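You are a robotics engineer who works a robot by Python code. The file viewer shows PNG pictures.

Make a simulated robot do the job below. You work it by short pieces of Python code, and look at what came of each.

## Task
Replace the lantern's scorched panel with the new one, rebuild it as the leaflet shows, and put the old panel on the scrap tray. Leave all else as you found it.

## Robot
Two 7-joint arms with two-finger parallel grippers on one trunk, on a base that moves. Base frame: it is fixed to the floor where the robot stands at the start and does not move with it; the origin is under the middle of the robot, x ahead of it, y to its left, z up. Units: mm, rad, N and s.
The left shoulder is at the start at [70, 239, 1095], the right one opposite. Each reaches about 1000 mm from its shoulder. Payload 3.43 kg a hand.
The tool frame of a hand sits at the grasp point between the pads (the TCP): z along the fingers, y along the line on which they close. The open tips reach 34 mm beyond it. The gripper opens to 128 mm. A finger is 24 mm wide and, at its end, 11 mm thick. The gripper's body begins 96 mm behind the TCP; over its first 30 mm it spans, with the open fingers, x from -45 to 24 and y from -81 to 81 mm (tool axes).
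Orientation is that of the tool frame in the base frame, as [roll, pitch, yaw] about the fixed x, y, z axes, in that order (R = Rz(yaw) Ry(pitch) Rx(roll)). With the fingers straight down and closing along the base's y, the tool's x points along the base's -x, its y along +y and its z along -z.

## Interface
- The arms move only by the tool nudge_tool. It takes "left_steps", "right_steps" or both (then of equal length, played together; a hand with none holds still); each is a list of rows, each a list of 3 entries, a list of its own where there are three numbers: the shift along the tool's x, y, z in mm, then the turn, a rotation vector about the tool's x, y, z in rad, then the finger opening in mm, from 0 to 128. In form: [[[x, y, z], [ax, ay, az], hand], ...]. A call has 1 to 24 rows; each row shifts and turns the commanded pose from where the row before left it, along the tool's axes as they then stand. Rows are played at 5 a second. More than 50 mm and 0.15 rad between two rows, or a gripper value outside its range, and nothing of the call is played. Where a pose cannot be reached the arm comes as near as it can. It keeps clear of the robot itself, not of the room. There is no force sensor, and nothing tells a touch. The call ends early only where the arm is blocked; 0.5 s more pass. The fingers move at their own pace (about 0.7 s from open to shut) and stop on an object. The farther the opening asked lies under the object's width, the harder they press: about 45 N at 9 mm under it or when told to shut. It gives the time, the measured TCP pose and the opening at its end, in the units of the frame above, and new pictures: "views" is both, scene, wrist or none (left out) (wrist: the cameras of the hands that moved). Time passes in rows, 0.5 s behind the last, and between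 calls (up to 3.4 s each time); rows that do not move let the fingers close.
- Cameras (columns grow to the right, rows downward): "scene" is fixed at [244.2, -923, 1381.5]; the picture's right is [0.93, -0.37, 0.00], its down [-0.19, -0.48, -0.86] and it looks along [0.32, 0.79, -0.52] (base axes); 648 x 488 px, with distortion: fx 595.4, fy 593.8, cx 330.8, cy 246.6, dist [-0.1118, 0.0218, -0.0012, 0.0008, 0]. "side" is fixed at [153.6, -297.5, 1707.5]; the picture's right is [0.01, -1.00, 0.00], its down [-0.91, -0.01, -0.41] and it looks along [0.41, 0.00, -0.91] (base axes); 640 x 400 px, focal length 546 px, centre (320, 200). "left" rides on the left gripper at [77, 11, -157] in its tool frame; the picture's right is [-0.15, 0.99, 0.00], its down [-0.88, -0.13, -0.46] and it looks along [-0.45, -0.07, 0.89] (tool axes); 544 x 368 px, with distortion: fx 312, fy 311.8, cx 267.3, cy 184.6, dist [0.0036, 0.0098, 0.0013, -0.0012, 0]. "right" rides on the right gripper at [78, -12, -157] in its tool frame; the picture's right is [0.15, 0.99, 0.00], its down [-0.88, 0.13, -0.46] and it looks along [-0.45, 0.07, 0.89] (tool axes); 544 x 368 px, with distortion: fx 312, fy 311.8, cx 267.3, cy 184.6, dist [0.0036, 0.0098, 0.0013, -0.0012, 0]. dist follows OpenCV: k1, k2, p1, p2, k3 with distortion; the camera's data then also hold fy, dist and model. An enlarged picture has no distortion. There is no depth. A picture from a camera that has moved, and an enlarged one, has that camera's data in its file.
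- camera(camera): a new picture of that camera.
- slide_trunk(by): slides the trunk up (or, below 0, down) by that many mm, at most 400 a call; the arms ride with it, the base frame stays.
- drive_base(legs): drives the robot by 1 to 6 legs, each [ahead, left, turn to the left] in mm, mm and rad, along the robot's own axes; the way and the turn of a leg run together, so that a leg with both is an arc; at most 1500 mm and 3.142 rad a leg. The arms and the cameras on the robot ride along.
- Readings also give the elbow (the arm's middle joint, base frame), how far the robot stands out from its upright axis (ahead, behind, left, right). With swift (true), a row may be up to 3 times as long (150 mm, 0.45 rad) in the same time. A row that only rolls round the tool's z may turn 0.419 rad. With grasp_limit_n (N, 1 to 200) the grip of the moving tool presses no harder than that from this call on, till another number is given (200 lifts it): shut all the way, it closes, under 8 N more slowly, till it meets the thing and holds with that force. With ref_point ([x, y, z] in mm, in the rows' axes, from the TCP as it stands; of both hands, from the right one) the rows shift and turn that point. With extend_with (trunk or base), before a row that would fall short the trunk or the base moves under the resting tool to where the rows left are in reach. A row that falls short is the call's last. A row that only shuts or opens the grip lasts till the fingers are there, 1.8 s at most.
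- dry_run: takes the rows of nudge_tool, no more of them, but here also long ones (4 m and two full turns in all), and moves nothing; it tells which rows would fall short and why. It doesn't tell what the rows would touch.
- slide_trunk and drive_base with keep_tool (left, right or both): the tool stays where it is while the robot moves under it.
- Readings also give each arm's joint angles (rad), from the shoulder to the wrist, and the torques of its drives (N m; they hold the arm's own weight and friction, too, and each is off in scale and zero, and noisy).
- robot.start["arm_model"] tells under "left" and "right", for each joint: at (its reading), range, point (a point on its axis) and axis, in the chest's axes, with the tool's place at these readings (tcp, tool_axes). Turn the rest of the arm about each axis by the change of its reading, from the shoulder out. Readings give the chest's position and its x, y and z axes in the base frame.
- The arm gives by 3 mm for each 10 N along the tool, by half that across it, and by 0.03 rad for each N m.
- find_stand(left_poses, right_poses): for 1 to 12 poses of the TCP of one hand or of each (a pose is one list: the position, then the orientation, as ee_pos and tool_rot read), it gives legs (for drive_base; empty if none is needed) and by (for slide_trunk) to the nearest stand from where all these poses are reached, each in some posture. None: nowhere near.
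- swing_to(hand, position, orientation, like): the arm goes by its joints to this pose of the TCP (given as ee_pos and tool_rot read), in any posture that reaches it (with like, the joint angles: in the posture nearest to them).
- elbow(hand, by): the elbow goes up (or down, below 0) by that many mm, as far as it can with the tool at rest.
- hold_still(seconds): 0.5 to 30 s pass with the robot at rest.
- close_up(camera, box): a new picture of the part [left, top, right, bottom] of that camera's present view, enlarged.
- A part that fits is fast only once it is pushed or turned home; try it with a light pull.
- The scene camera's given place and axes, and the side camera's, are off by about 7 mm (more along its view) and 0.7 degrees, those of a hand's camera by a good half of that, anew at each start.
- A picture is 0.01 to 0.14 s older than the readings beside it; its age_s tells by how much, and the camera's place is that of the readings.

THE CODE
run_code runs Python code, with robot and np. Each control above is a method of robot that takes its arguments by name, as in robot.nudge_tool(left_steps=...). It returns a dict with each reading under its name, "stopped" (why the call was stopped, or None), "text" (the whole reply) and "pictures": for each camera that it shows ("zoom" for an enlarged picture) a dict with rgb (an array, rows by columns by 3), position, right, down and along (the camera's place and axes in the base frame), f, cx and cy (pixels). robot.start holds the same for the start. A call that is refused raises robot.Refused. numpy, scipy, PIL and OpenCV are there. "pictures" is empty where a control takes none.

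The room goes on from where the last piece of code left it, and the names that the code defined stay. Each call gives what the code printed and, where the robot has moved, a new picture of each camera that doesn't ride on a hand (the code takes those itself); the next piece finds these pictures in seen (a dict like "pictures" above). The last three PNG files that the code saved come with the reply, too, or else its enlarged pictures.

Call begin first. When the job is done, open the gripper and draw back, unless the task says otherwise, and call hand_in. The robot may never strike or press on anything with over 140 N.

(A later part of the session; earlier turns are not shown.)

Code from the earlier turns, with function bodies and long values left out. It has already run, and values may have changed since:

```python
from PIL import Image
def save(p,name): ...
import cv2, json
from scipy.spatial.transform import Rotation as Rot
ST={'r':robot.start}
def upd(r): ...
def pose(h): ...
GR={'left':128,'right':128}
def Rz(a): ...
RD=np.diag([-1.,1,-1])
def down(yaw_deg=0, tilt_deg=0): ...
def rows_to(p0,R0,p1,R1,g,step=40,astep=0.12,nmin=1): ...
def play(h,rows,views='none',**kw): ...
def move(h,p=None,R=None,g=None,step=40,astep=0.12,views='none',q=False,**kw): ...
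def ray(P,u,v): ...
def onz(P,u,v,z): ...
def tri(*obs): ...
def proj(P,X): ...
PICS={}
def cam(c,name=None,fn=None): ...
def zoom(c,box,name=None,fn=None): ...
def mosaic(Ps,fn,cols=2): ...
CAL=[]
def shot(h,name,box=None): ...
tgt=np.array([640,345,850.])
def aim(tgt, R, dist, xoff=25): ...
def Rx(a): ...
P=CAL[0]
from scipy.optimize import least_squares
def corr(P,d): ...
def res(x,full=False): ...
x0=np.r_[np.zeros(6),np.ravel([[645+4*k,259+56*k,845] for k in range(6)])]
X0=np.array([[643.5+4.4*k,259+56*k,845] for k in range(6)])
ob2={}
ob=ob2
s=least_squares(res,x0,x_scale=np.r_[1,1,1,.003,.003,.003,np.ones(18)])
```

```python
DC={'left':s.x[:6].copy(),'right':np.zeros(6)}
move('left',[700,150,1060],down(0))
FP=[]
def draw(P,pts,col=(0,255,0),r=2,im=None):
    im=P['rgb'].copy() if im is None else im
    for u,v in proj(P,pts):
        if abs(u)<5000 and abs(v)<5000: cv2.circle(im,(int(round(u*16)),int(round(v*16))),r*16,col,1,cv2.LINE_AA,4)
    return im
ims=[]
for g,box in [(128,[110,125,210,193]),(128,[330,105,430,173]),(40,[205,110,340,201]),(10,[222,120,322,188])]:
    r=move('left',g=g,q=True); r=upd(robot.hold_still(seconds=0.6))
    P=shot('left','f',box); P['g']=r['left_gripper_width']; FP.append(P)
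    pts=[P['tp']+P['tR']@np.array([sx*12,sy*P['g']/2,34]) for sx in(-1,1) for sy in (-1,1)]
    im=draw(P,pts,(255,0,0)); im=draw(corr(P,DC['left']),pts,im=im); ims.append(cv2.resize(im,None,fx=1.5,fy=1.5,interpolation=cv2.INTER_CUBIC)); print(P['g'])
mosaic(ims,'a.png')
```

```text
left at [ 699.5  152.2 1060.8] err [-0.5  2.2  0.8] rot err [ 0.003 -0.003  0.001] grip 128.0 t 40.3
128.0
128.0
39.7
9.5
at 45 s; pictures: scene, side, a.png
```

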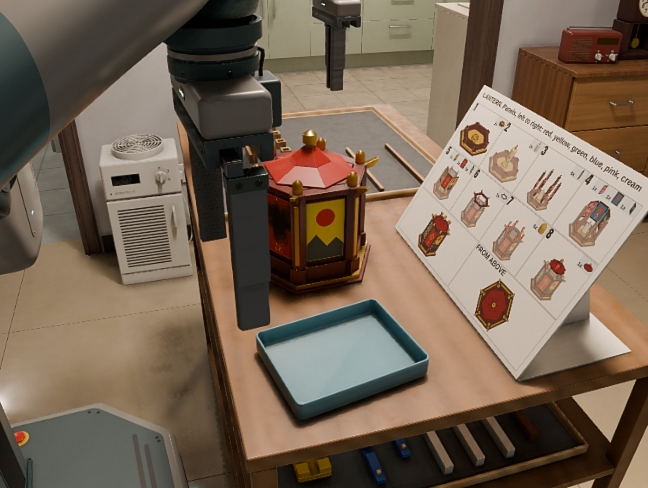

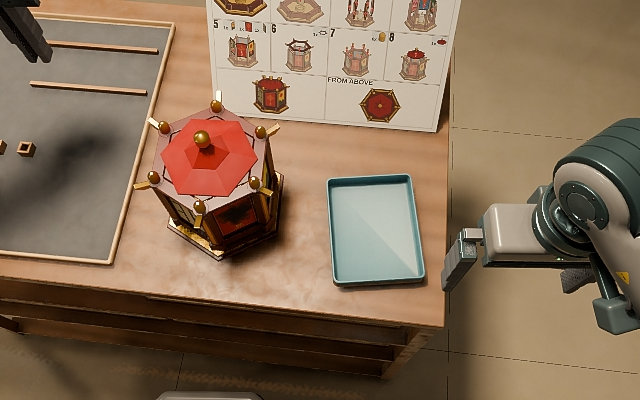

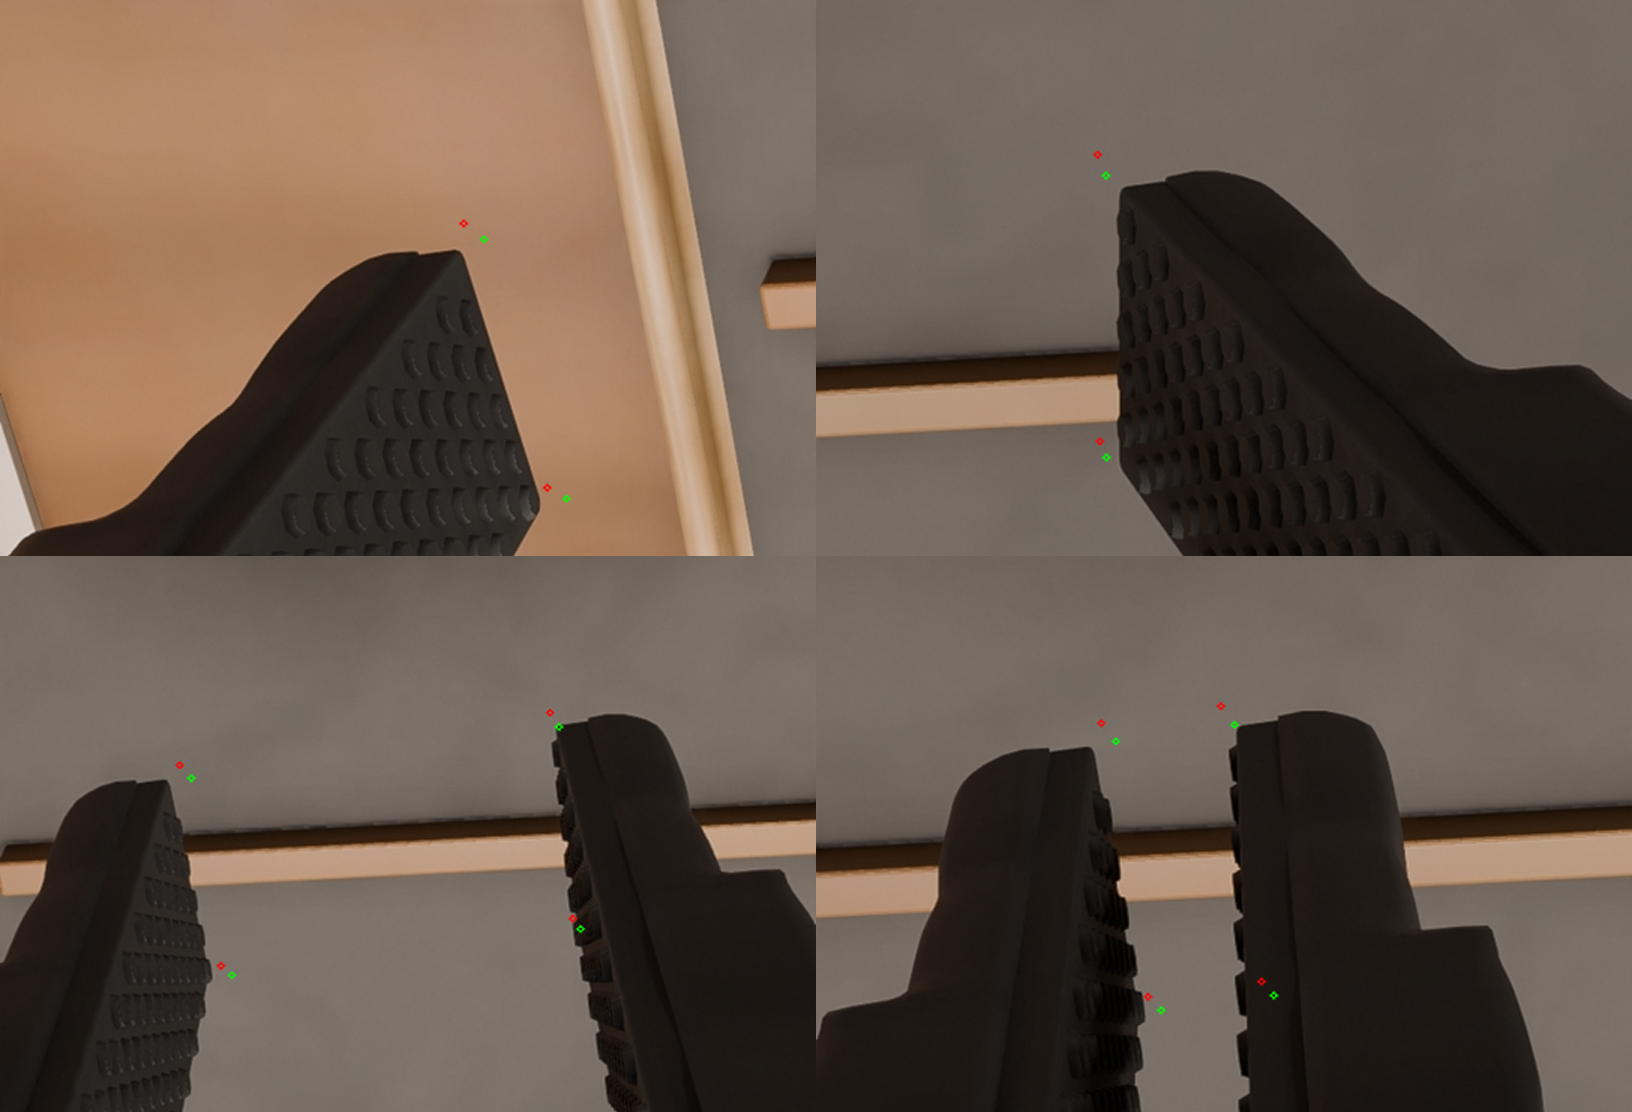

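```python
fo=[(0,1,-1,461,250),(0,-1,-1,541,503),(1,1,1,307,187),(1,-1,1,305,466),(2,1,-1,167,224),(2,1,1,558,169),(3,1,-1,277,191),(3,1,1,422,170)]
def res2(x,full=False):
    r=list(res(x[:24],full)); w,e,zt=x[24:27]; rr=[]
    for i,sx,sy,u,v in fo:
        P=FP[i];X=P['tp']+P['tR']@np.array([sx*w,sy*(P['g']/2+e),zt])
        rr+=list((proj(corr(P,x[:6]),X)[0]-(np.array([u+.5,v+.5])/1.5-.5))/1.5)
    if full: print(np.round(rr,1))
    return np.r_[r,rr,(w-12)/.5,(e-1)/1,(zt-34)/.7]
s2=least_squares(res2,np.r_[s.x,12,1,34],x_scale=np.r_[1,1,1,.003,.003,.003,np.ones(21)])
print(s2.x[:3],s2.x[3:6]*1000,'\n',s2.x[6:].reshape(-1,3));res2(s2.x,True)
print(np.sqrt(np.diag(np.linalg.inv(s2.jac.T@s2.jac)))[:9])
DC['left']=s2.x[:6].copy(); SOCK=s2.x[6:24].reshape(-1,3)
def shot(h,name,box=None,fn=None):
    P=zoom(h,box if box is not None else [136,20,408,204]) if box!='full' else cam(h)
    P['tp'],P['tR']=pose(h); P['h']=h; P['g']=ST['r'][h+'_gripper_width']; PICS[name+'_raw']=P
    Q=corr(P,DC[h]); PICS[name]=Q
    if fn: save(Q,fn)
    return Q
def big(P,fn,k=2,im=None):
    Image.fromarray(cv2.resize(P['rgb'] if im is None else im,None,fx=k,fy=k,interpolation=cv2.INTER_CUBIC)).save(fn)
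def ub(u,v,k=2): return ((u+.5)/k-.5,(v+.5)/k-.5)
move('left',[600,100,1200],down(0),g=128)
move('left',[560,-130,1200],down(0),g=128)
upd(robot.hold_still(seconds=0.5))
big(shot('left','T0',[120,0,420,203]),'a.png')
```

```text
[-0.05  -4.971 -0.252] [-15.529  -1.464  -4.442] 
 [[643.401 258.414 842.94 ]
 [648.027 313.725 843.589]
 [652.808 369.038 843.779]
 [657.389 424.411 843.743]
 [661.837 479.517 844.296]
 [667.242 537.979 840.576]
 [ 11.954   1.038  33.889]]
0 [-0.1 -1.  -1.6 -0.4 -1.6 -0.7 -0.4 -0.6 -0.2  0.4]
1 [ 0.8 -0.1  0.  -0.4 -0.4 -0.8  0.5 -0.8  1.6 -0.4]
2 [ 0.  -0.9 -0.6  0.4 -0.5  0.4 -0.4  0.5 -0.5 -0.   0.6 -0.8]
3 [ 0.7 -0.3  0.5  0.2  0.6 -1.2  0.9 -0.5]
4 [-1.8  1.  -1.7  1.  -1.2  1.6 -1.4  1.1]
5 [ 0.2 -1.8 -0.  -0.8  0.4 -1.3  0.9 -0.5]
6 [ 0.2  1.  -0.2  0.9  0.1  1.  -0.5  0.3]
7 [ 0.7 -1.3  0.5 -1.1  0.2 -0.8  0.9 -1.6]
8 [ 0.5  0.4  0.3  1.2  0.3 -0.3  1.4 -1.8]
9 [-0.   1.8  0.5  2.3  0.4  2.2 -0.1  1.7  0.1  0.9  0.2  1.1]
10 [ 0.2 -0.1 -0.7 -0.1 -0.8  0.3 -1.   0.5 -0.2  1. ]
11 [ 0.4 -1.   0.5 -0.8  0.6 -1.3  1.3 -0.2  0.6  0.4]
[-2.2 -2.3 -0.5  0.9 -1.7 -2.6 -1.2 -0.7  3.   1.4  2.7  2.3  0.3  0.7  0.7  1.3]
[0.244 0.467 0.779 0.001 0.001 0.001 0.235 0.301 0.602]
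left at [ 600.4  100.5 1197.5] err [ 0.4  0.5 -2.5] rot err [ 0.001 -0.003 -0.001] grip 127.9 t 46.7
left at [ 559.  -130.2 1200.7] err [-1.  -0.2  0.7] rot err [ 0.005 -0.001  0.001] grip 127.9 t 48.5
at 49 s; pictures: scene, side, a.png
```

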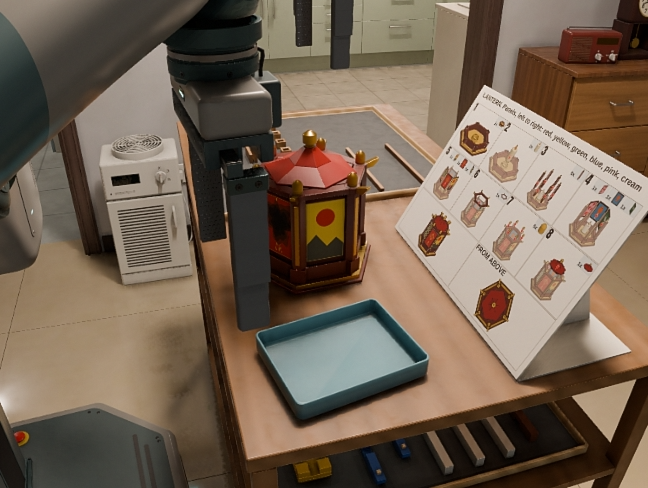

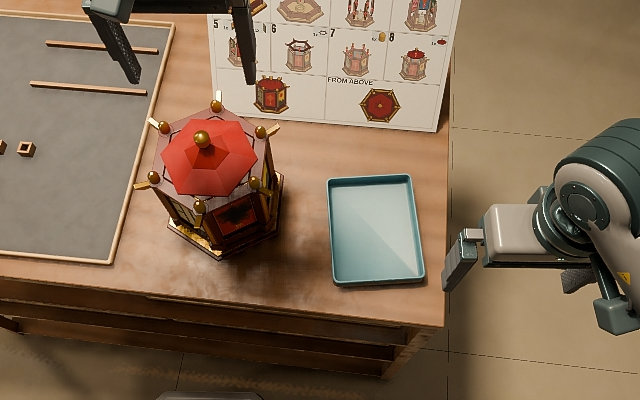

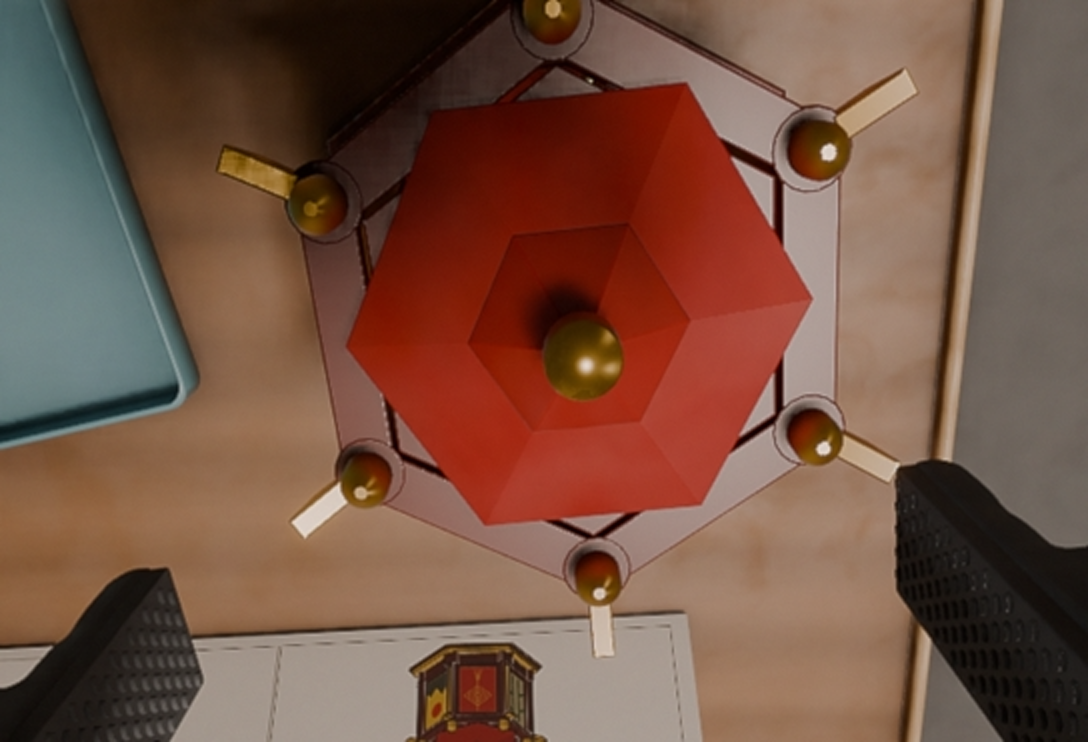

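```python
move('left',[450,-125,1160],down(0)); upd(robot.hold_still(seconds=0.5))
big(shot('left','T1',[120,50,420,253]),'a.png')
move('left',[530,-10,1160],down(-20)); upd(robot.hold_still(seconds=0.5))
big(shot('left','T2',[20,0,320,203]),'b.png')
move('left',[530,-130,1190],down(90)); upd(robot.hold_still(seconds=0.5))
big(shot('left','T3',[120,10,420,213]),'c.png')
```

```text
left at [ 449.7 -125.7 1159.9] err [-0.3 -0.7 -0.1] rot err [-0.003  0.003  0.001] grip 127.9 t 50.2
left at [ 531.5   -9.1 1159.3] err [ 1.5  0.9 -0.7] rot err [-0.005 -0.003 -0.002] grip 127.9 t 52.3
left at [ 528.4 -130.8 1190.1] err [-1.6 -0.8  0.1] rot err [ 0.004 -0.002 -0.001] grip 127.9 t 56.5
at 57 s; pictures: scene, side, a.png, b.png, c.png
```

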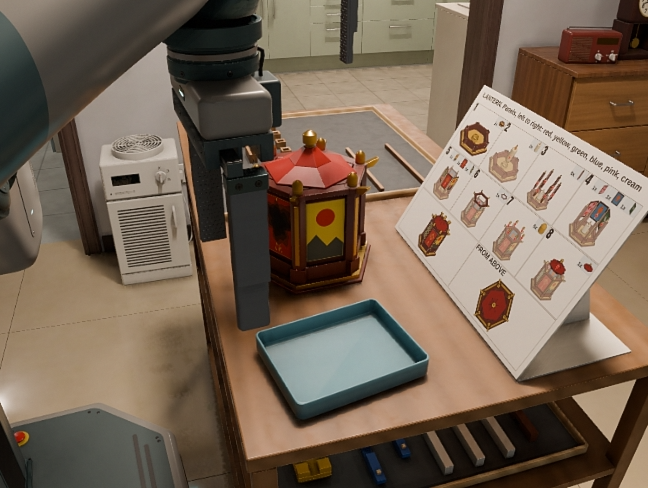

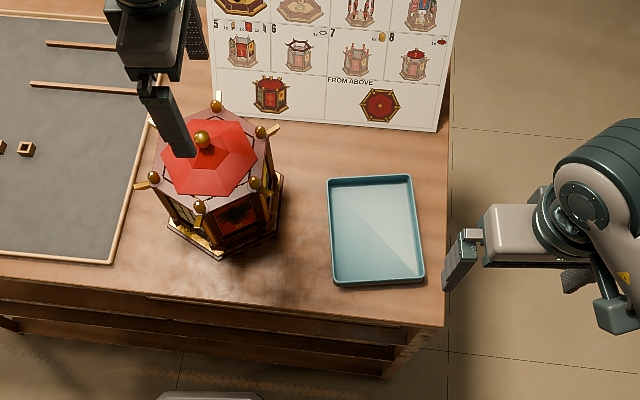

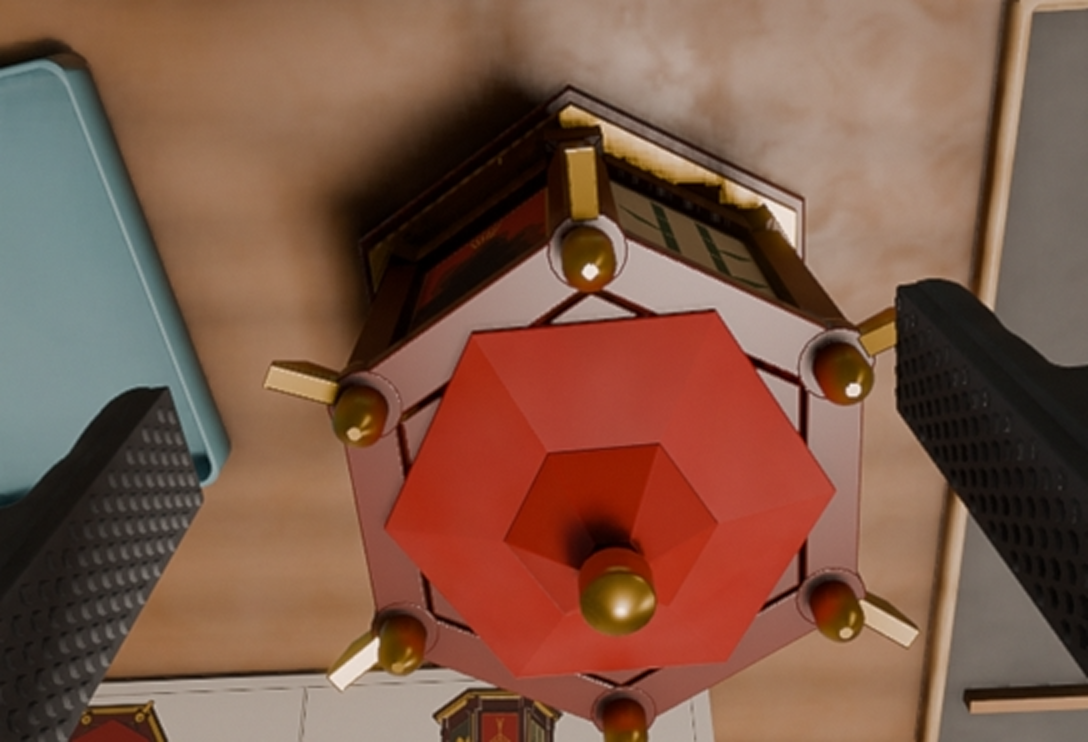

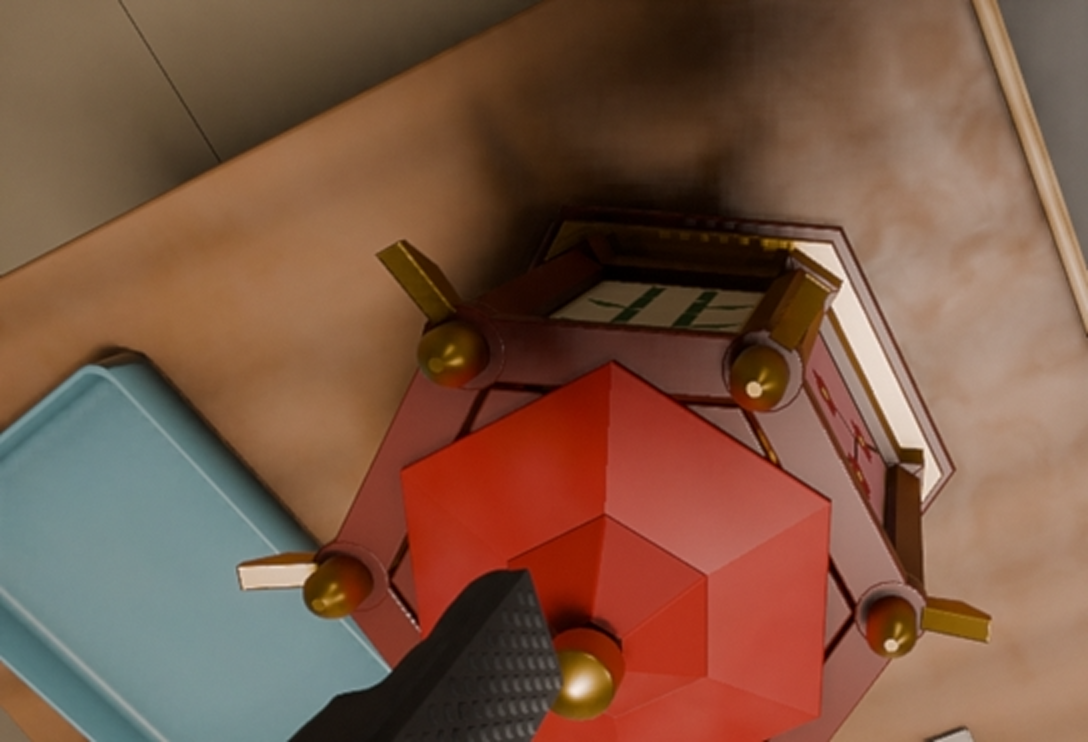

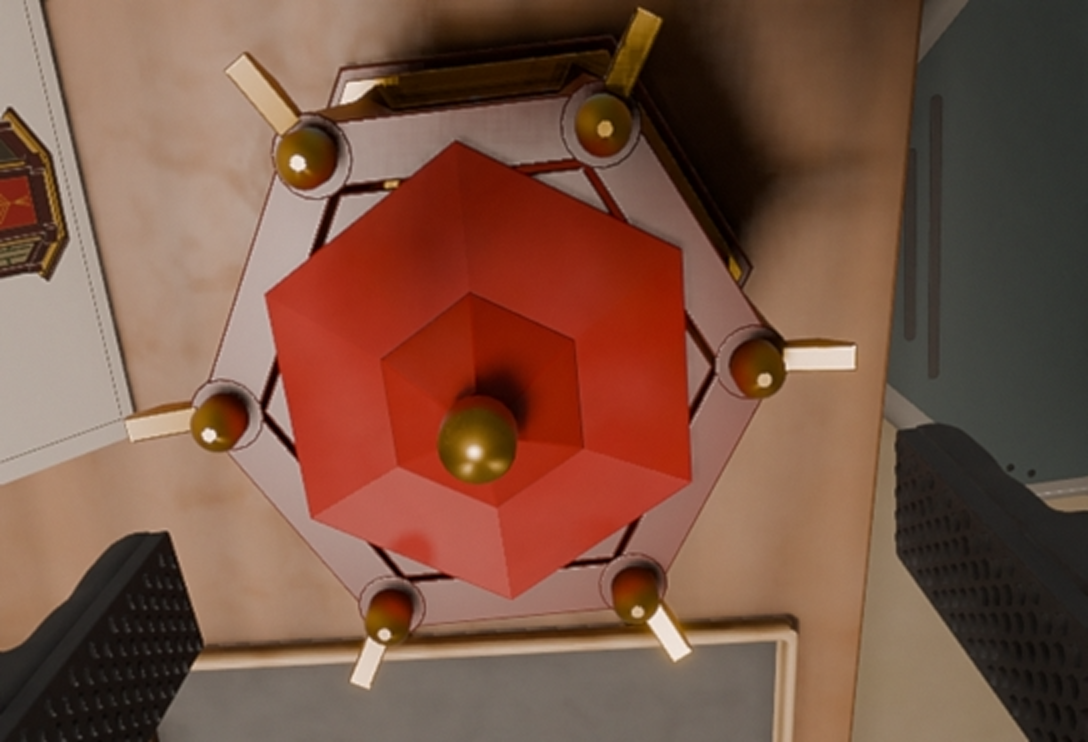

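```python
def T(*obs,k=2): return tri(*[(PICS[n],*ub(u,v,k)) for n,u,v in obs])
caps=[T(('T0',599,593),('T3',208,435)),
T(('T0',823,448),('T1',846,633),('T2',892,645),('T3',385,634)),
T(('T0',829,152),('T1',853,390),('T2',754,389),('T3',637,611)),
T(('T0',553,7),('T1',590,271),('T2',436,365),('T3',764,380)),
T(('T0',311,209),('T1',354,433),('T2',320,603),('T3',605,129)),
T(('T0',361,493),('T1',398,667),('T3',298,163))]
for c in caps: print(c)
CAP=np.array([c[0] for c in caps]); C=CAP.mean(0); print(C,np.linalg.norm((CAP-C)[:,:2],axis=1),np.degrees(np.arctan2(*(CAP-C)[:,1::-1].T)))
print('knob',T(('T0',585,366),('T1',621,609),('T3',474,452)))
roof=[T(('T0',*a),('T1',*b),('T3',*c)) for a,b,c in zip([(811,298),(685,84),(430,114),(347,346),(486,525),(700,503)],[(835,489),(716,310),(471,332),(386,527),(520,677),(726,661)],[(511,599),(691,480),(682,249),(457,141),(266,294),(312,517)])]
for c in roof: print(c)
RF=np.array([c[0] for c in roof]); Cr=RF.mean(0); print(Cr,np.linalg.norm((RF-Cr)[:,:2],axis=1),np.degrees(np.arctan2(*(RF-Cr)[:,1::-1].T)))
print('base',T(('T1',569,86),('T2',563,206)),T(('T1',804,197),('T2',843,227)))
print('ring inner corner',T(('T0',778,176),('T1',803,385),('T3',618,560)),T(('T0',362,221),('T1',401,421),('T3',586,165)))
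print('horn tip',T(('T0',223,145),('T1',273,360),('T3',662,17)),T(('T0',218,170),('T1',264,386),('T3',639,8)))
```

```text
(array([ 630.019, -122.308, 1018.043]), [0.0, 0.0])
(array([ 593.989,  -45.43 , 1009.187]), [1.5, 0.2, 0.5, 1.0])
(array([ 509.064,  -41.668, 1008.165]), [1.3, 0.6, 0.4, 1.3])
(array([ 463.259, -113.398, 1008.115]), [1.4, 1.0, 0.2, 1.5])
(array([ 502.472, -188.743, 1008.364]), [1.5, 1.1, 0.3, 1.6])
(array([ 586.561, -192.339, 1011.42 ]), [1.4, 1.0, 1.1])
[ 547.561 -117.314 1010.549] [82.609 85.574 84.879 84.392 84.469 84.556] [  -3.465   57.143  116.972  177.34  -122.262  -62.533]
knob (array([ 548.794, -116.911, 1048.866]), [1.4, 0.9, 1.1])
(array([551.407, -43.967, 990.867]), [1.6, 1.1, 1.5])
(array([486.348, -77.792, 989.448]), [1.9, 1.2, 1.4])
(array([ 483.078, -151.547,  989.959]), [2.3, 1.5, 1.8])
(array([ 544.348, -190.179,  992.068]), [1.7, 1.1, 1.2])
(array([ 609.459, -156.194,  992.996]), [1.8, 1.0, 0.8])
(array([612.418, -83.745, 993.138]), [1.3, 0.8, 0.7])
[ 547.843 -117.237  991.413] [73.357 73.059 73.292 73.025 72.898 72.744] [  87.215  147.322 -152.088  -92.743  -32.303   27.414]
base (array([ 439.039, -112.657,  827.168]), [0.4, 0.4]) (array([498.81 , -18.296, 824.024]), [0.4, 0.4])
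ring inner corner (array([513.936, -52.85 , 990.443]), [2.1, 1.2, 1.4]) (array([ 508.843, -178.2  ,  989.383]), [1.8, 1.1, 1.2])
horn tip (array([ 482.956, -213.042,  990.747]), [2.1, 1.3, 1.7]) (array([ 489.232, -215.957,  994.967]), [1.4, 1.3, 1.6])
at 57 s; pictures: none, as the robot has not moved
```

```python
TS=[shot('left','t',[120,10,420,213])]
base=TS[0]
pts0=np.array([ub(*p) for p in [(208,435),(385,634),(637,611),(764,380),(605,129),(298,163)]],np.float32)
X=np.array([onz(base,u,v,1008.5) for u,v in pts0])
print(X)
for d in [(0,0,0),(3,0,0),(-3,0,0),(0,3,0),(0,-3,0),(0,0,3),(0,0,-3),(0.5,0,0),(0.5,0,0),(0.5,0,0),(0.5,0,0)]:
    r=upd(robot.nudge_tool(left_steps=[[list(d),[0,0,0],128]],views='none'))
    p_a=pose('left')[0]
    upd(robot.hold_still(seconds=0.5))
    P=shot('left','t',[120,10,420,213]);TS.append(P)
    g0=cv2.cvtColor(base['rgb'],cv2.COLOR_RGB2GRAY);g1=cv2.cvtColor(P['rgb'],cv2.COLOR_RGB2GRAY)
    p1,_,_=cv2.calcOpticalFlowPyrLK(g0,g1,pts0,None,winSize=(21,21))
    Y=np.array([onz(P,u,v,1008.5) for u,v in p1])
    print(d,p_a,P['tp'],ST['r']['left_tool_rot'],(Y-X).mean(0)[:2],P['along'])
```

```text
[[ 633.308 -119.665 1008.5  ]
 [ 593.895  -43.999 1008.5  ]
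 [ 509.356  -40.421 1008.5  ]
 [ 463.72  -112.001 1008.5  ]
 [ 502.683 -187.184 1008.5  ]
 [ 587.058 -191.048 1008.5  ]]
(0, 0, 0) [ 528.2 -131.  1190.1] [ 528.3 -131.  1190. ] [-3.141, 0.002, -1.576] [ 0.031 -0.162] [ 0.074  0.466 -0.882]
(3, 0, 0) [ 528.6 -133.2 1189.4] [ 528.5 -133.1 1189.3] [-3.141, 0.002, -1.576] [-0.213 -0.951] [ 0.072  0.467 -0.881]
(-3, 0, 0) [ 528.  -131.4 1190.2] [ 527.8 -131.3 1190.2] [-3.141, 0.002, -1.576] [ 1.11  -0.081] [ 0.073  0.466 -0.881]
(0, 3, 0) [ 526.3 -129.9 1190.1] [ 526.3 -130.  1190. ] [-3.141, 0.002, -1.576] [-0.781 -1.112] [ 0.073  0.467 -0.881]
(0, -3, 0) [ 528.5 -132.9 1189.5] [ 528.5 -132.9 1189.6] [-3.141, 0.002, -1.576] [-0.035 -1.692] [ 0.073  0.467 -0.881]
(0, 0, 3) [ 528.5 -129.9 1186.7] [ 528.4 -129.9 1186.6] [-3.141, 0.002, -1.576] [ 0.639 -0.675] [ 0.074  0.467 -0.881]
(0, 0, -3) [ 529.8 -131.3 1188.9] [ 529.8 -131.4 1188.9] [-3.141, 0.002, -1.576] [0.198 0.657] [ 0.073  0.468 -0.881]
(0.5, 0, 0) [ 529.8 -131.3 1188.9] [ 529.8 -131.4 1188.8] [-3.141, 0.002, -1.576] [0.214 0.688] [ 0.073  0.468 -0.88 ]
(0.5, 0, 0) [ 528.8 -131.5 1189.9] [ 528.8 -131.7 1189.8] [-3.141, 0.002, -1.576] [ 0.497 -0.634] [ 0.073  0.467 -0.881]
(0.5, 0, 0) [ 528.7 -131.7 1189.8] [ 528.3 -132.4 1189.5] [-3.141, 0.002, -1.576] [-0.275 -2.495] [ 0.073  0.466 -0.882]
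(0.5, 0, 0) [ 528.4 -132.6 1189.4] [ 528.2 -133.5 1189.2] [-3.141, 0.002, -1.576] [ 0.076 -1.206] [ 0.075  0.466 -0.881]
at 68 s; pictures: scene, side, 122_zoom.png, 125_zoom.png, 128_zoom.png
```

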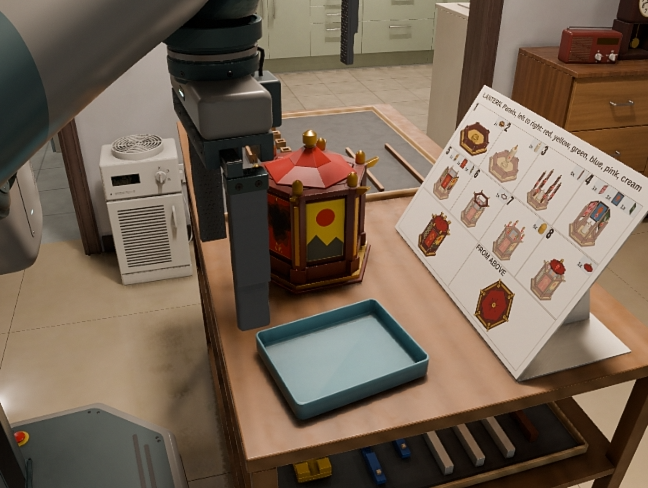

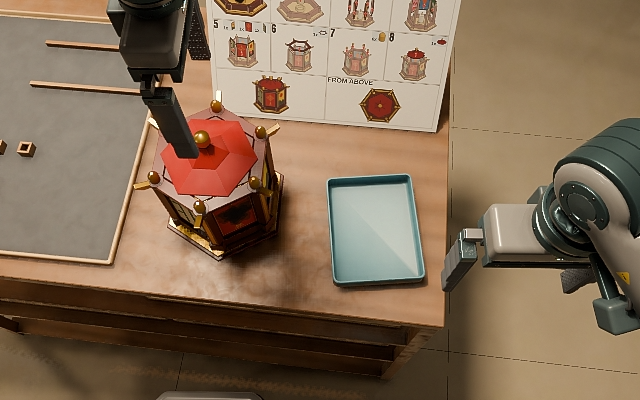

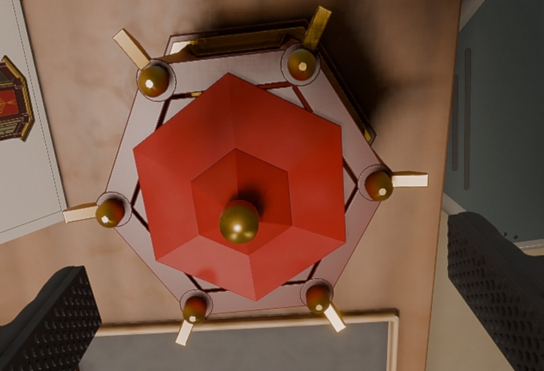

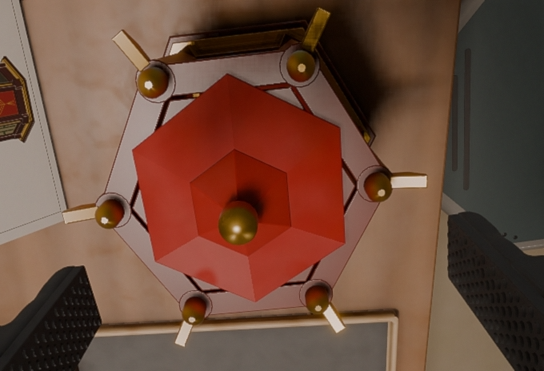

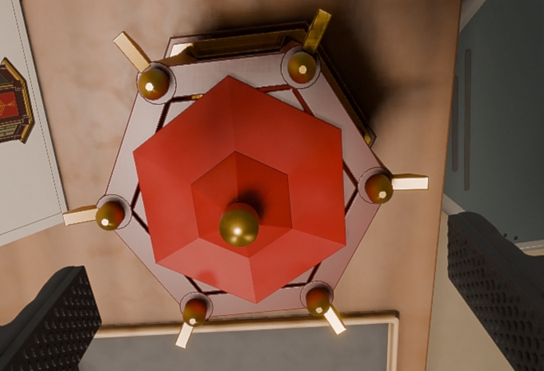

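```python
cum=np.zeros(3)
g0=cv2.cvtColor(base['rgb'],cv2.COLOR_RGB2GRAY)
for d,P in zip([(0,0,0),(3,0,0),(-3,0,0),(0,3,0),(0,-3,0),(0,0,3),(0,0,-3),(0.5,0,0),(0.5,0,0),(0.5,0,0),(0.5,0,0)],TS[1:]):
    cum+=base['tR']@np.array(d)
    g1=cv2.cvtColor(P['rgb'],cv2.COLOR_RGB2GRAY)
    p1,_,_=cv2.calcOpticalFlowPyrLK(g0,g1,pts0,None,winSize=(21,21))
    f=lambda t:(proj(base,X-t)-p1).ravel()
    t=least_squares(f,np.zeros(3)).x
    print(cum,t,P['tp']-base['tp'],np.array(P['position'])-base['position'])
print(ST['r']['text'])
```

```text
[0. 0. 0.] [-0.03   0.05   0.393] [ 0.1  0.  -0.1] [0.099 0.    0.   ]
[-0.016 -3.    -0.006] [-0.379 -2.579  0.064] [ 0.3 -2.1 -0.8] [-0.191 -4.099  0.496]
[0. 0. 0.] [-0.136 -0.205 -0.16 ] [-0.4 -0.3  0.1] [ 1.098 -0.799  1.199]
[-3.     0.016 -0.002] [-2.671 -0.019  0.481] [-1.9  1.  -0.1] [-3.194 -1.699  1.096]
[0. 0. 0.] [-0.379 -0.279  0.477] [ 0.3 -1.9 -0.5] [ 0.192 -2.498  1.197]
[ 0.002  0.006 -3.   ] [-0.572  0.214 -2.899] [ 0.2  1.1 -3.5] [ 0.009 -1.1   -1.803]
[0. 0. 0.] [-0.317 -0.217 -0.185] [ 1.6 -0.4 -1.2] [-0.096 -0.796  0.99 ]
[-0.003 -0.5   -0.001] [-0.346 -0.185 -0.308] [ 1.6 -0.4 -1.3] [-0.097 -0.795  0.889]
[-0.005 -1.    -0.002] [-0.013 -1.14  -0.01 ] [ 0.6 -0.7 -0.3] [ 0.601 -2.299  0.897]
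[-0.008 -1.5   -0.003] [-0.599 -1.65  -0.176] [ 0.1 -1.4 -0.6] [-0.501 -4.5    1.101]
[-0.01  -2.    -0.004] [-0.204 -2.602 -0.537] [ 0.  -2.5 -0.9] [-0.499 -3.8   -0.701]
clock: 68.3
left_ee_pos: [528.2, -133.5, 1189.2]
left_tool_rot: [-3.141, 0.002, -1.576]
left_gripper_width: 127.9
left_joint angles: [2.449, -0.12, -1.997, 1.182, -0.579, 1.538, -0.492]
left_joint torques: [20.65, 7.9, 4.28, -5.3, 0.22, -0.18, -0.05]
left_elbow: [354.5, 161.7, 1408.6]
right_ee_pos: [332.9, -502.8, 1118.7]
right_tool_rot: [3.14, -0.002, 3.141]
right_gripper_width: 127.8
right_joint angles: [0.337, 1.827, 0.267, 2.079, -1.026, 1.953, -2.536]
right_joint torques: [6.55, 20.21, 6.45, -4.14, 0.01, -0.12, 0.09]
right_elbow: [62.0, -652.6, 1214.6]
trunk travel left (down, up): [-575.0, 365.0]
robot x, y, heading: [3.2, -1.9, 0.002]
stands out: [609.0, 299.0, 303.0, 737.0]
chest position: [1.3, -3.3, 1094.7]
chest axes: [[1.0, 0.0, -0.0027], [0.0, 1.0, 0.0025], [0.0027, -0.0025, 1.0]]
at 68 s; pictures: none, as the robot has not moved
```

```python
cum=np.zeros(3);est=[]
for d,P in zip([(0,0,0),(3,0,0),(-3,0,0),(0,3,0),(0,-3,0),(0,0,3),(0,0,-3),(0.5,0,0),(0.5,0,0),(0.5,0,0),(0.5,0,0)],TS[1:]):
    cum+=base['tR']@np.array(d); est.append(P['tp']-cum)
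CMD={'left':[np.mean(est,0)+cum,pose('left')[1]],'right':[np.array([332.3,-502.6,1118.4]),RD.copy()]}
LOG={'left':[],'right':[]}
def apply(h,rows):
    p,R=CMD[h]
    for d,a,g in rows:
        p=p+R@np.array(d); R=R@Rot.from_rotvec(a).as_matrix()
    CMD[h]=[p,R]
def play(h,rows,views='none',**kw):
    for i in range(0,len(rows),24):
        r=upd(robot.nudge_tool(**{h+'_steps':rows[i:i+24]},views='none',**kw))
        apply(h,rows[i:i+24])
        if r['stopped']:
            print('STOPPED',r['stopped'],r['text'][:400]); raise RuntimeError('stopped')
    return r
def move(h,p=None,R=None,g=None,step=40,astep=0.12,q=False,wait=0,log=True,**kw):
    p0,R0=CMD[h]
    p=p0 if p is None else np.array(p,float); R=R0 if R is None else R
    if g is not None: GR[h]=g
    rows=rows_to(p0,R0,p,R,GR[h],step,astep)+[[[0,0,0],[0,0,0],float(GR[h])]]*wait
    r=play(h,rows,**kw)
    p1,R1=pose(h); e=Rot.from_matrix(R1@R.T).as_rotvec()
    if log: LOG[h].append((p.copy(),R.copy(),p1,R1))
    if not q: print(h,'cmd',np.round(p,1),'err',np.round(p1-p,1),'rot',np.round(e*1000),'grip',r[h+'_gripper_width'],'t',r['clock'])
    return r
def rel(h,d,**kw): return move(h,CMD[h][0]+np.array(d,float),**kw)
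# nominal camera in the tool frame, from the pictures so far
Cs=[];ps=[]
for P in CAL+FP:
    Cs.append(P['tR'].T@np.stack([P['right'],P['down'],P['along']],1)); ps.append(P['tR'].T@(P['position']-P['tp']))
print(np.mean(ps,0),np.std(ps,0))
CN={'left':Rot.from_matrix(Cs).mean().as_matrix()}
print(np.std([Rot.from_matrix(c@CN['left'].T).as_rotvec() for c in Cs],0)*1000)
move('left',[440,-117,1150],down(0),wait=2)
move('left',[400,-117,1085],down(0,35),wait=2)
big(shot('left','S0',[150,40,390,202]),'a.png')
move('left',[440,-117,1150],down(0),wait=2)
move('left',[548,-117,1170],down(0),wait=2)
big(shot('left','S1',[120,0,420,203]),'b.png')
```

```text
[  77.167   10.946 -157.436] [1.273 0.693 0.774]
[1.77  1.389 1.658]
left cmd [ 440. -117. 1150.] err [0.5 0.  0.2] rot [-0. -1.  3.] grip 127.9 t 71.6
left cmd [ 400. -117. 1085.] err [ 1.1 -0.8  0.1] rot [ 3.  7. -1.] grip 127.9 t 73.5
left cmd [ 440. -117. 1150.] err [1.1 0.1 1.5] rot [5. 8. 2.] grip 127.9 t 75.4
left cmd [ 548. -117. 1170.] err [-0.2 -1.5  0.5] rot [9. 6. 3.] grip 127.9 t 77.0
at 77 s; pictures: scene, side, a.png, b.png
```

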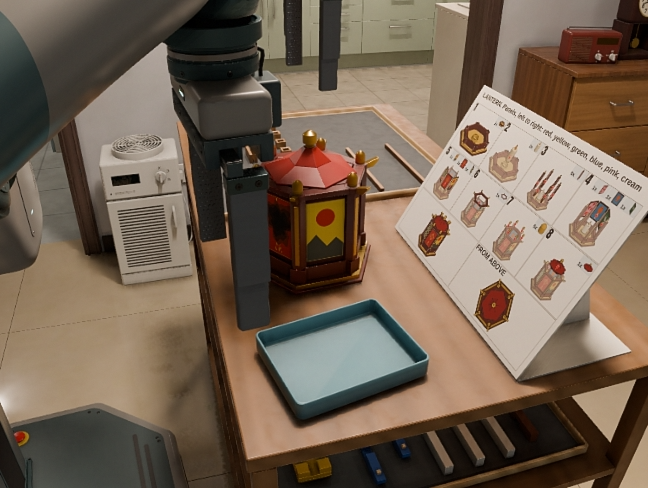

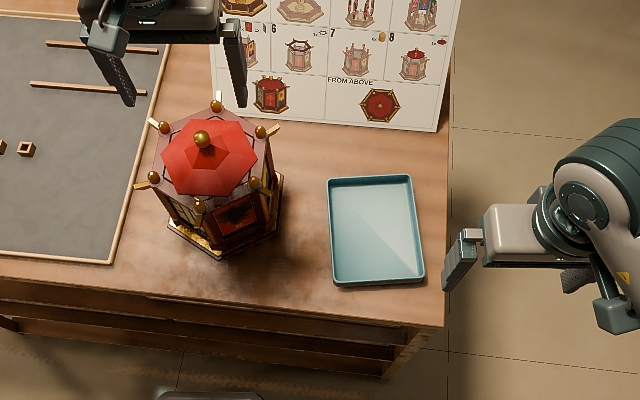

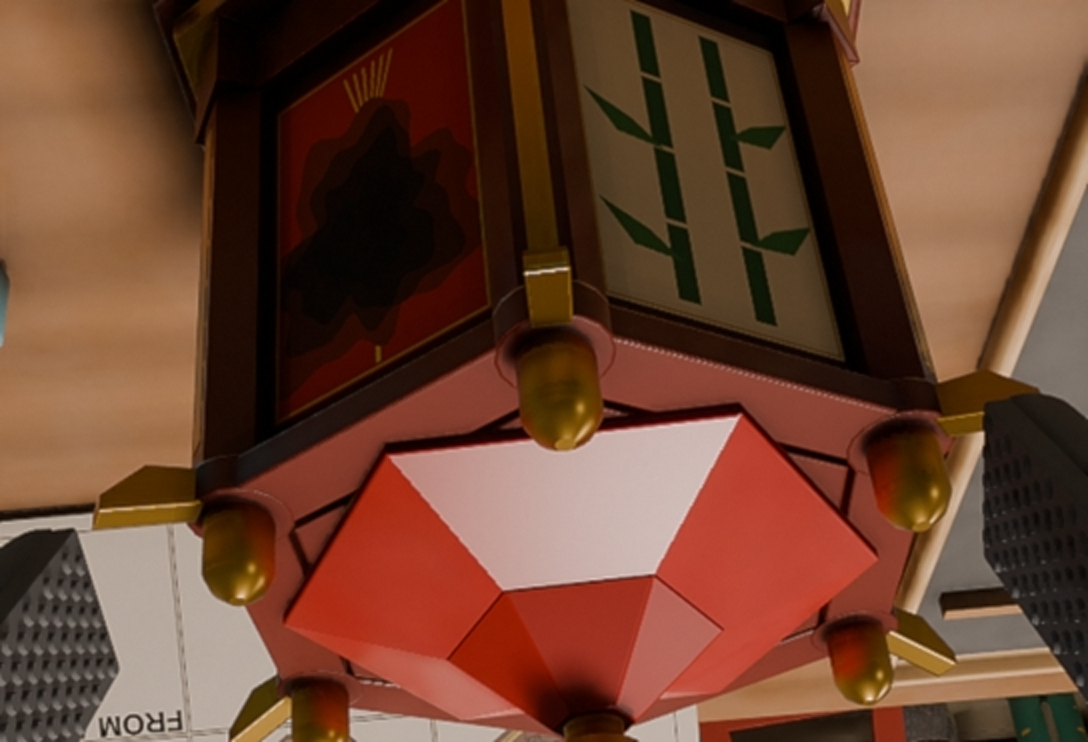

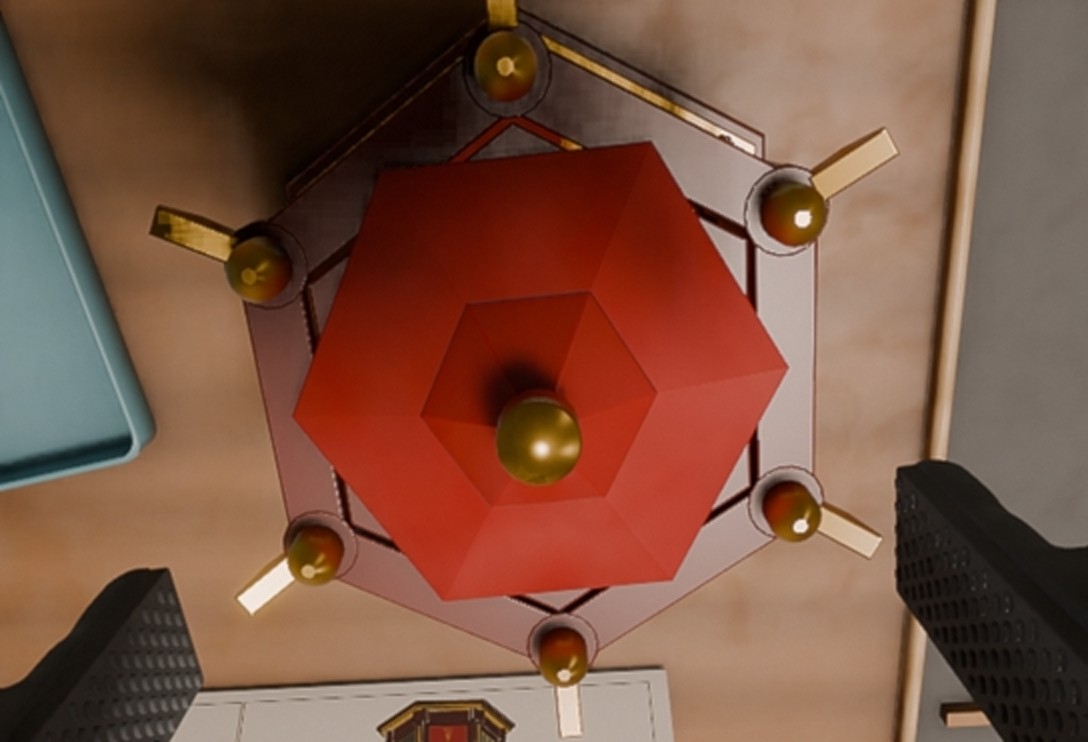

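```python
capobs={'T0':{0:(599,593),1:(823,448),2:(829,152),3:(553,7),4:(311,209),5:(361,493)},
'T1':{1:(846,633),2:(853,390),3:(590,271),4:(354,433),5:(398,667)},
'T2':{1:(892,645),2:(754,389),3:(436,365),4:(320,603)},
'T3':{0:(208,435),1:(385,634),2:(637,611),3:(764,380),4:(605,129),5:(298,163)},
'S1':{0:(563,675),1:(801,526),2:(803,218),3:(505,66),4:(249,276),5:(308,572)},
'S0':{3:(565,444)}}
roofobs={'T0':[(700,503),(811,298),(685,84),(430,114),(347,346),(486,525)],
'T1':[(726,661),(835,489),(716,310),(471,332),(386,527),(520,677)],
'T3':[(312,517),(511,599),(691,480),(682,249),(457,141),(266,294)],
'S1':[(672,580),(788,368),(651,143),(380,172),(294,413),(443,600)],
'S0':[None,(877,558),(741,414),(388,454),(286,626),None],
'T2':[(820,714),(830,500),(612,361),(403,468),None,None]}
def hexp(c,R,a,z): return np.array([[c[0]+R*np.cos(a+k*np.pi/3),c[1]+R*np.sin(a+k*np.pi/3),z] for k in range(6)])
def refcam(P):
    # camera pose from the picture's own pose and the TCP reading, averaged
    Q=dict(P); C=np.stack([P['right'],P['down'],P['along']],1); U,_,Vt=np.linalg.svd(C);C=U@Vt
    Rt=C@CN['left'].T
    Q['position']=0.4*np.array(P['position'])+0.6*(P['tp']+Rt@np.array([77,11,-157.3]))
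    return Q
views=[refcam(P) for P in CAL]+[refcam(PICS[n+'_raw']) for n in capobs]
names=list(capobs)
def res3(x,full=False):
    d=x[:6];w,e,zt=x[6:9];sx,sy,sz,sa,sp=x[9:14];cx,cy,R,a,z,rx,ry,rR,ra,rz=x[14:24];E=x[24:].reshape(-1,6);r=[]
    SX=np.array([[sx+sp*k*np.sin(sa),sy+sp*k*np.cos(sa),sz] for k in range(6)])
    for i,o in ob.items():
        Q=corr(corr(views[i],E[i]),d); r+=list((proj(Q,SX[[k-1 for k in o]])-np.array(list(o.values()))).ravel()/0.6)
    H=hexp((cx,cy),R,a,z);H2=hexp((rx,ry),rR,ra,rz)
    for j,n in enumerate(names):
        Q=corr(corr(views[12+j],E[12+j]),d);o=capobs[n]
        e1=(proj(Q,H[list(o)])-np.array([ub(*v) for v in o.values()])).ravel()
        ks=[k for k in range(6) if roofobs[n][k]]
        e2=(proj(Q,H2[ks])-np.array([ub(*roofobs[n][k]) for k in ks])).ravel()
        if full: print(n,np.round(e1,1),np.round(e2,1))
        r+=list(e1/0.6)+list(e2/0.6)
    for i,a_,b_,u,v in fo:
        P=FP[i];C=CN['left'];Q=dict(P,position=np.array([77,11,-157.3]),right=C[:,0],down=C[:,1],along=C[:,2])
        e3=(proj(corr(Q,d),[a_*w,b_*(P['g']/2+e),zt])[0]-(np.array([u+.5,v+.5])/1.5-.5))
        if full: print('f',np.round(e3,1),end=' ')
        r+=list(e3/2.5)
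    return np.r_[r,(w-12)/.5,(e-1),(zt-34)/.7,d[:3]/4,d[3:]/.007,(E[:,:3]/0.7).ravel(),(E[:,3:]/0.0015).ravel()]
x0=np.r_[DC['left'],12,1,34,643.4,258.4,843.6,0.085,55.5,547.6,-117.3,84.6,-0.045,1008.5,547.8,-117.2,73,np.radians(27.4),991,np.zeros(6*len(views))]
s3=least_squares(res3,x0,x_scale='jac')
x=s3.x;print(x[:3],x[3:6]*1000,x[6:9],'\nsock',x[9:14],'\ncaps',x[14:19],np.degrees(x[17]),'\nroof',x[19:24],np.degrees(x[22]));res3(x,True)
E=x[24:].reshape(-1,6);print();print(np.round(np.c_[E[:,:3],E[:,3:]*1000],1))
print(np.sqrt(np.diag(np.linalg.inv(s3.jac.T@s3.jac)))[:24], 2*s3.cost, len(s3.fun)-len(x))
```

```text
[ 1.185 -1.423  0.145] [-4.359 -4.464 -3.742] [11.674  1.068 33.798] 
sock [642.724 258.521 842.788   0.085  55.699] 
caps [ 547.569 -116.676   85.089   -0.045 1008.535] -2.598350636668436 
roof [ 547.513 -116.632   73.527    0.479  989.727] 27.466875943791454
T0 [ 0.2  0.2  0.   0.2 -0.5  0.3 -0.5  0.7 -0.4  0.2 -0.2 -0. ] [ 0.2  0.3  0.2  0.   0.1 -0.6  1.3 -1.1 -0.1  0.3 -0.2 -0.4]
T1 [ 0.2 -0.5  0.4 -0.4  0.1 -0.1  0.2  0.3  0.1 -0.1] [-0.1 -0.6  0.3  0.2 -0.1  0.5  0.5  0.9 -0.2  0.3 -1.5 -0.5]
T2 [-0.2 -0.4  0.3 -0.4  0.4 -0.7 -0.   0. ] [-0.2  0.   0.1  0.6  0.   0.  -0.5  0.8]
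T3 [ 0.6 -0.1 -0.2  0.   0.4  0.3  0.4 -0.2  0.  -0.5 -0.2 -0.3] [ 0.   0.1  0.6 -0.4  0.   0.5 -0.4  0.4 -1.   0.1 -0.1  0.1]
S1 [ 0.4  0.1 -0.5  0.1  0.   0.4  0.2  0.  -0.2  0.   0.  -0.4] [-0.3 -0.5 -0.2 -0.5  0.1 -0.5  0.6 -0.4 -0.3  1.4  0.4 -0.1]
S0 [0.5 0.6] [ 0.3  0.1 -0.2 -0.  -0.1  0.2 -0.5 -1.1]
f [ 0.1 -0. ] f [0.6 1.3] f [-0.6 -0.2] f [ 0.8 -1.1] f [ 0.7 -0.3] f [-0.2  0.3] f [-0.4 -0.5] f [ 0.5 -0. ] 
[[-0.2 -0.3  0.   0.4 -0.1  0.7]
 [-0.3 -0.  -0.5  0.4  0.4 -1.3]
 [ 0.   0.6  0.1 -0.9 -0.1  0.2]
 [ 0.  -0.   0.  -0.   0.2 -0.2]
 [-0.6  0.4 -0.1 -0.7 -0.9 -0.7]
 [-0.3  0.1  0.2 -0.3  0.  -1. ]
 [ 0.1  0.3 -0.1 -0.5 -0.1  1. ]
 [ 0.1 -0.2 -0.5  0.   0.3 -0. ]
 [-0.1 -0.2  0.9 -0.1 -0.1 -0.4]
 [ 0.2  0.2 -0.1 -0.8  0.2  1.2]
 [-0.3  0.1  0.1 -0.6  0.1 -0.7]
 [ 0.2 -0.1  0.2  0.  -0.3  1.5]
 [-0.   0.  -0.2  0.1  0.   0.6]
 [ 0.3  0.5  0.5 -0.3 -0.2 -0. ]
 [-0.1 -0.2 -0.2 -0.1 -0.7  0.1]
 [-0.1 -0.3 -0.5  0.5  0.4 -1.2]
 [ 0.3 -0.6  0.2  1.1  0.3 -0.5]
 [ 0.1  0.  -0.1  0.9 -0.4  1.1]]
[0.366 0.481 0.93  0.001 0.002 0.002 0.135 0.181 0.656 0.336 0.412 0.835 0.002 0.194 0.506 0.388 0.277 0.002 0.964 0.515 0.397 0.243 0.002 1.017] 139.92677003552652 233
at 77 s; pictures: none, as the robot has not moved
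```

```python
DC['left']=x[:6].copy(); LC=x[14:16].copy(); LA=x[17]; ZC=x[18]
def shot(h,name,box=None,fn=None):
    P=zoom(h,box if box is not None else [136,20,408,204]) if not isinstance(box,str) else cam(h)
    P['tp'],P['tR']=pose(h); P['h']=h; P['g']=ST['r'][h+'_gripper_width']; P['cp'],P['cR']=CMD[h][0].copy(),CMD[h][1].copy()
    C=np.stack([P['right'],P['down'],P['along']],1); U,_,Vt=np.linalg.svd(C);C=U@Vt
    Rt=C@CN[h].T; off=Rt@CO[h]
    tp=0.2*(np.array(P['position'])-off)+0.35*P['tp']+0.45*P['cp']
    PICS[name+'_raw']=P
    Q=corr(dict(P,position=tp+off),DC[h]); Q['p']=tp;Q['R']=Rt; PICS[name]=Q
    if fn: save(Q,fn)
    return Q
CO={'left':np.array([77,11,-157.3]),'right':np.array([78,-12,-157.3])}
move('right',[225,-520,1118],RD,wait=1)
move('left',[LC[0],LC[1],1110],down(0),g=50,wait=1)
P=shot('left','K0',[200,80,340,175])
def circ(c,r,n=24): return np.array([[c[0]+r*np.cos(a),c[1]+r*np.sin(a),c[2]] for a in np.arange(n)*2*np.pi/n])
print(P['p'],Rot.from_matrix(P['R']@CMD['left'][1].T).as_rotvec()*1000)
im=draw(P,np.r_[circ([*LC,1042],11),circ([*LC,1027],11),[[*LC,1049]]],r=1)
big(P,'a.png',im=im)
zoom('scene',[250,80,390,185],fn='b.png')
```

```text
right cmd [ 225. -520. 1118.] err [-0.5  1.6  0.2] rot [ 2.  2. -1.] grip 127.8 t 79.4
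left cmd [ 547.6 -116.7 1110. ] err [ 0.1 -0.   0.8] rot [7. 7. 2.] grip 50.0 t 80.5
[ 547.712 -116.818 1110.349] [8.547 6.106 1.407]
at 80 s; pictures: scene, side, a.png, b.png
```

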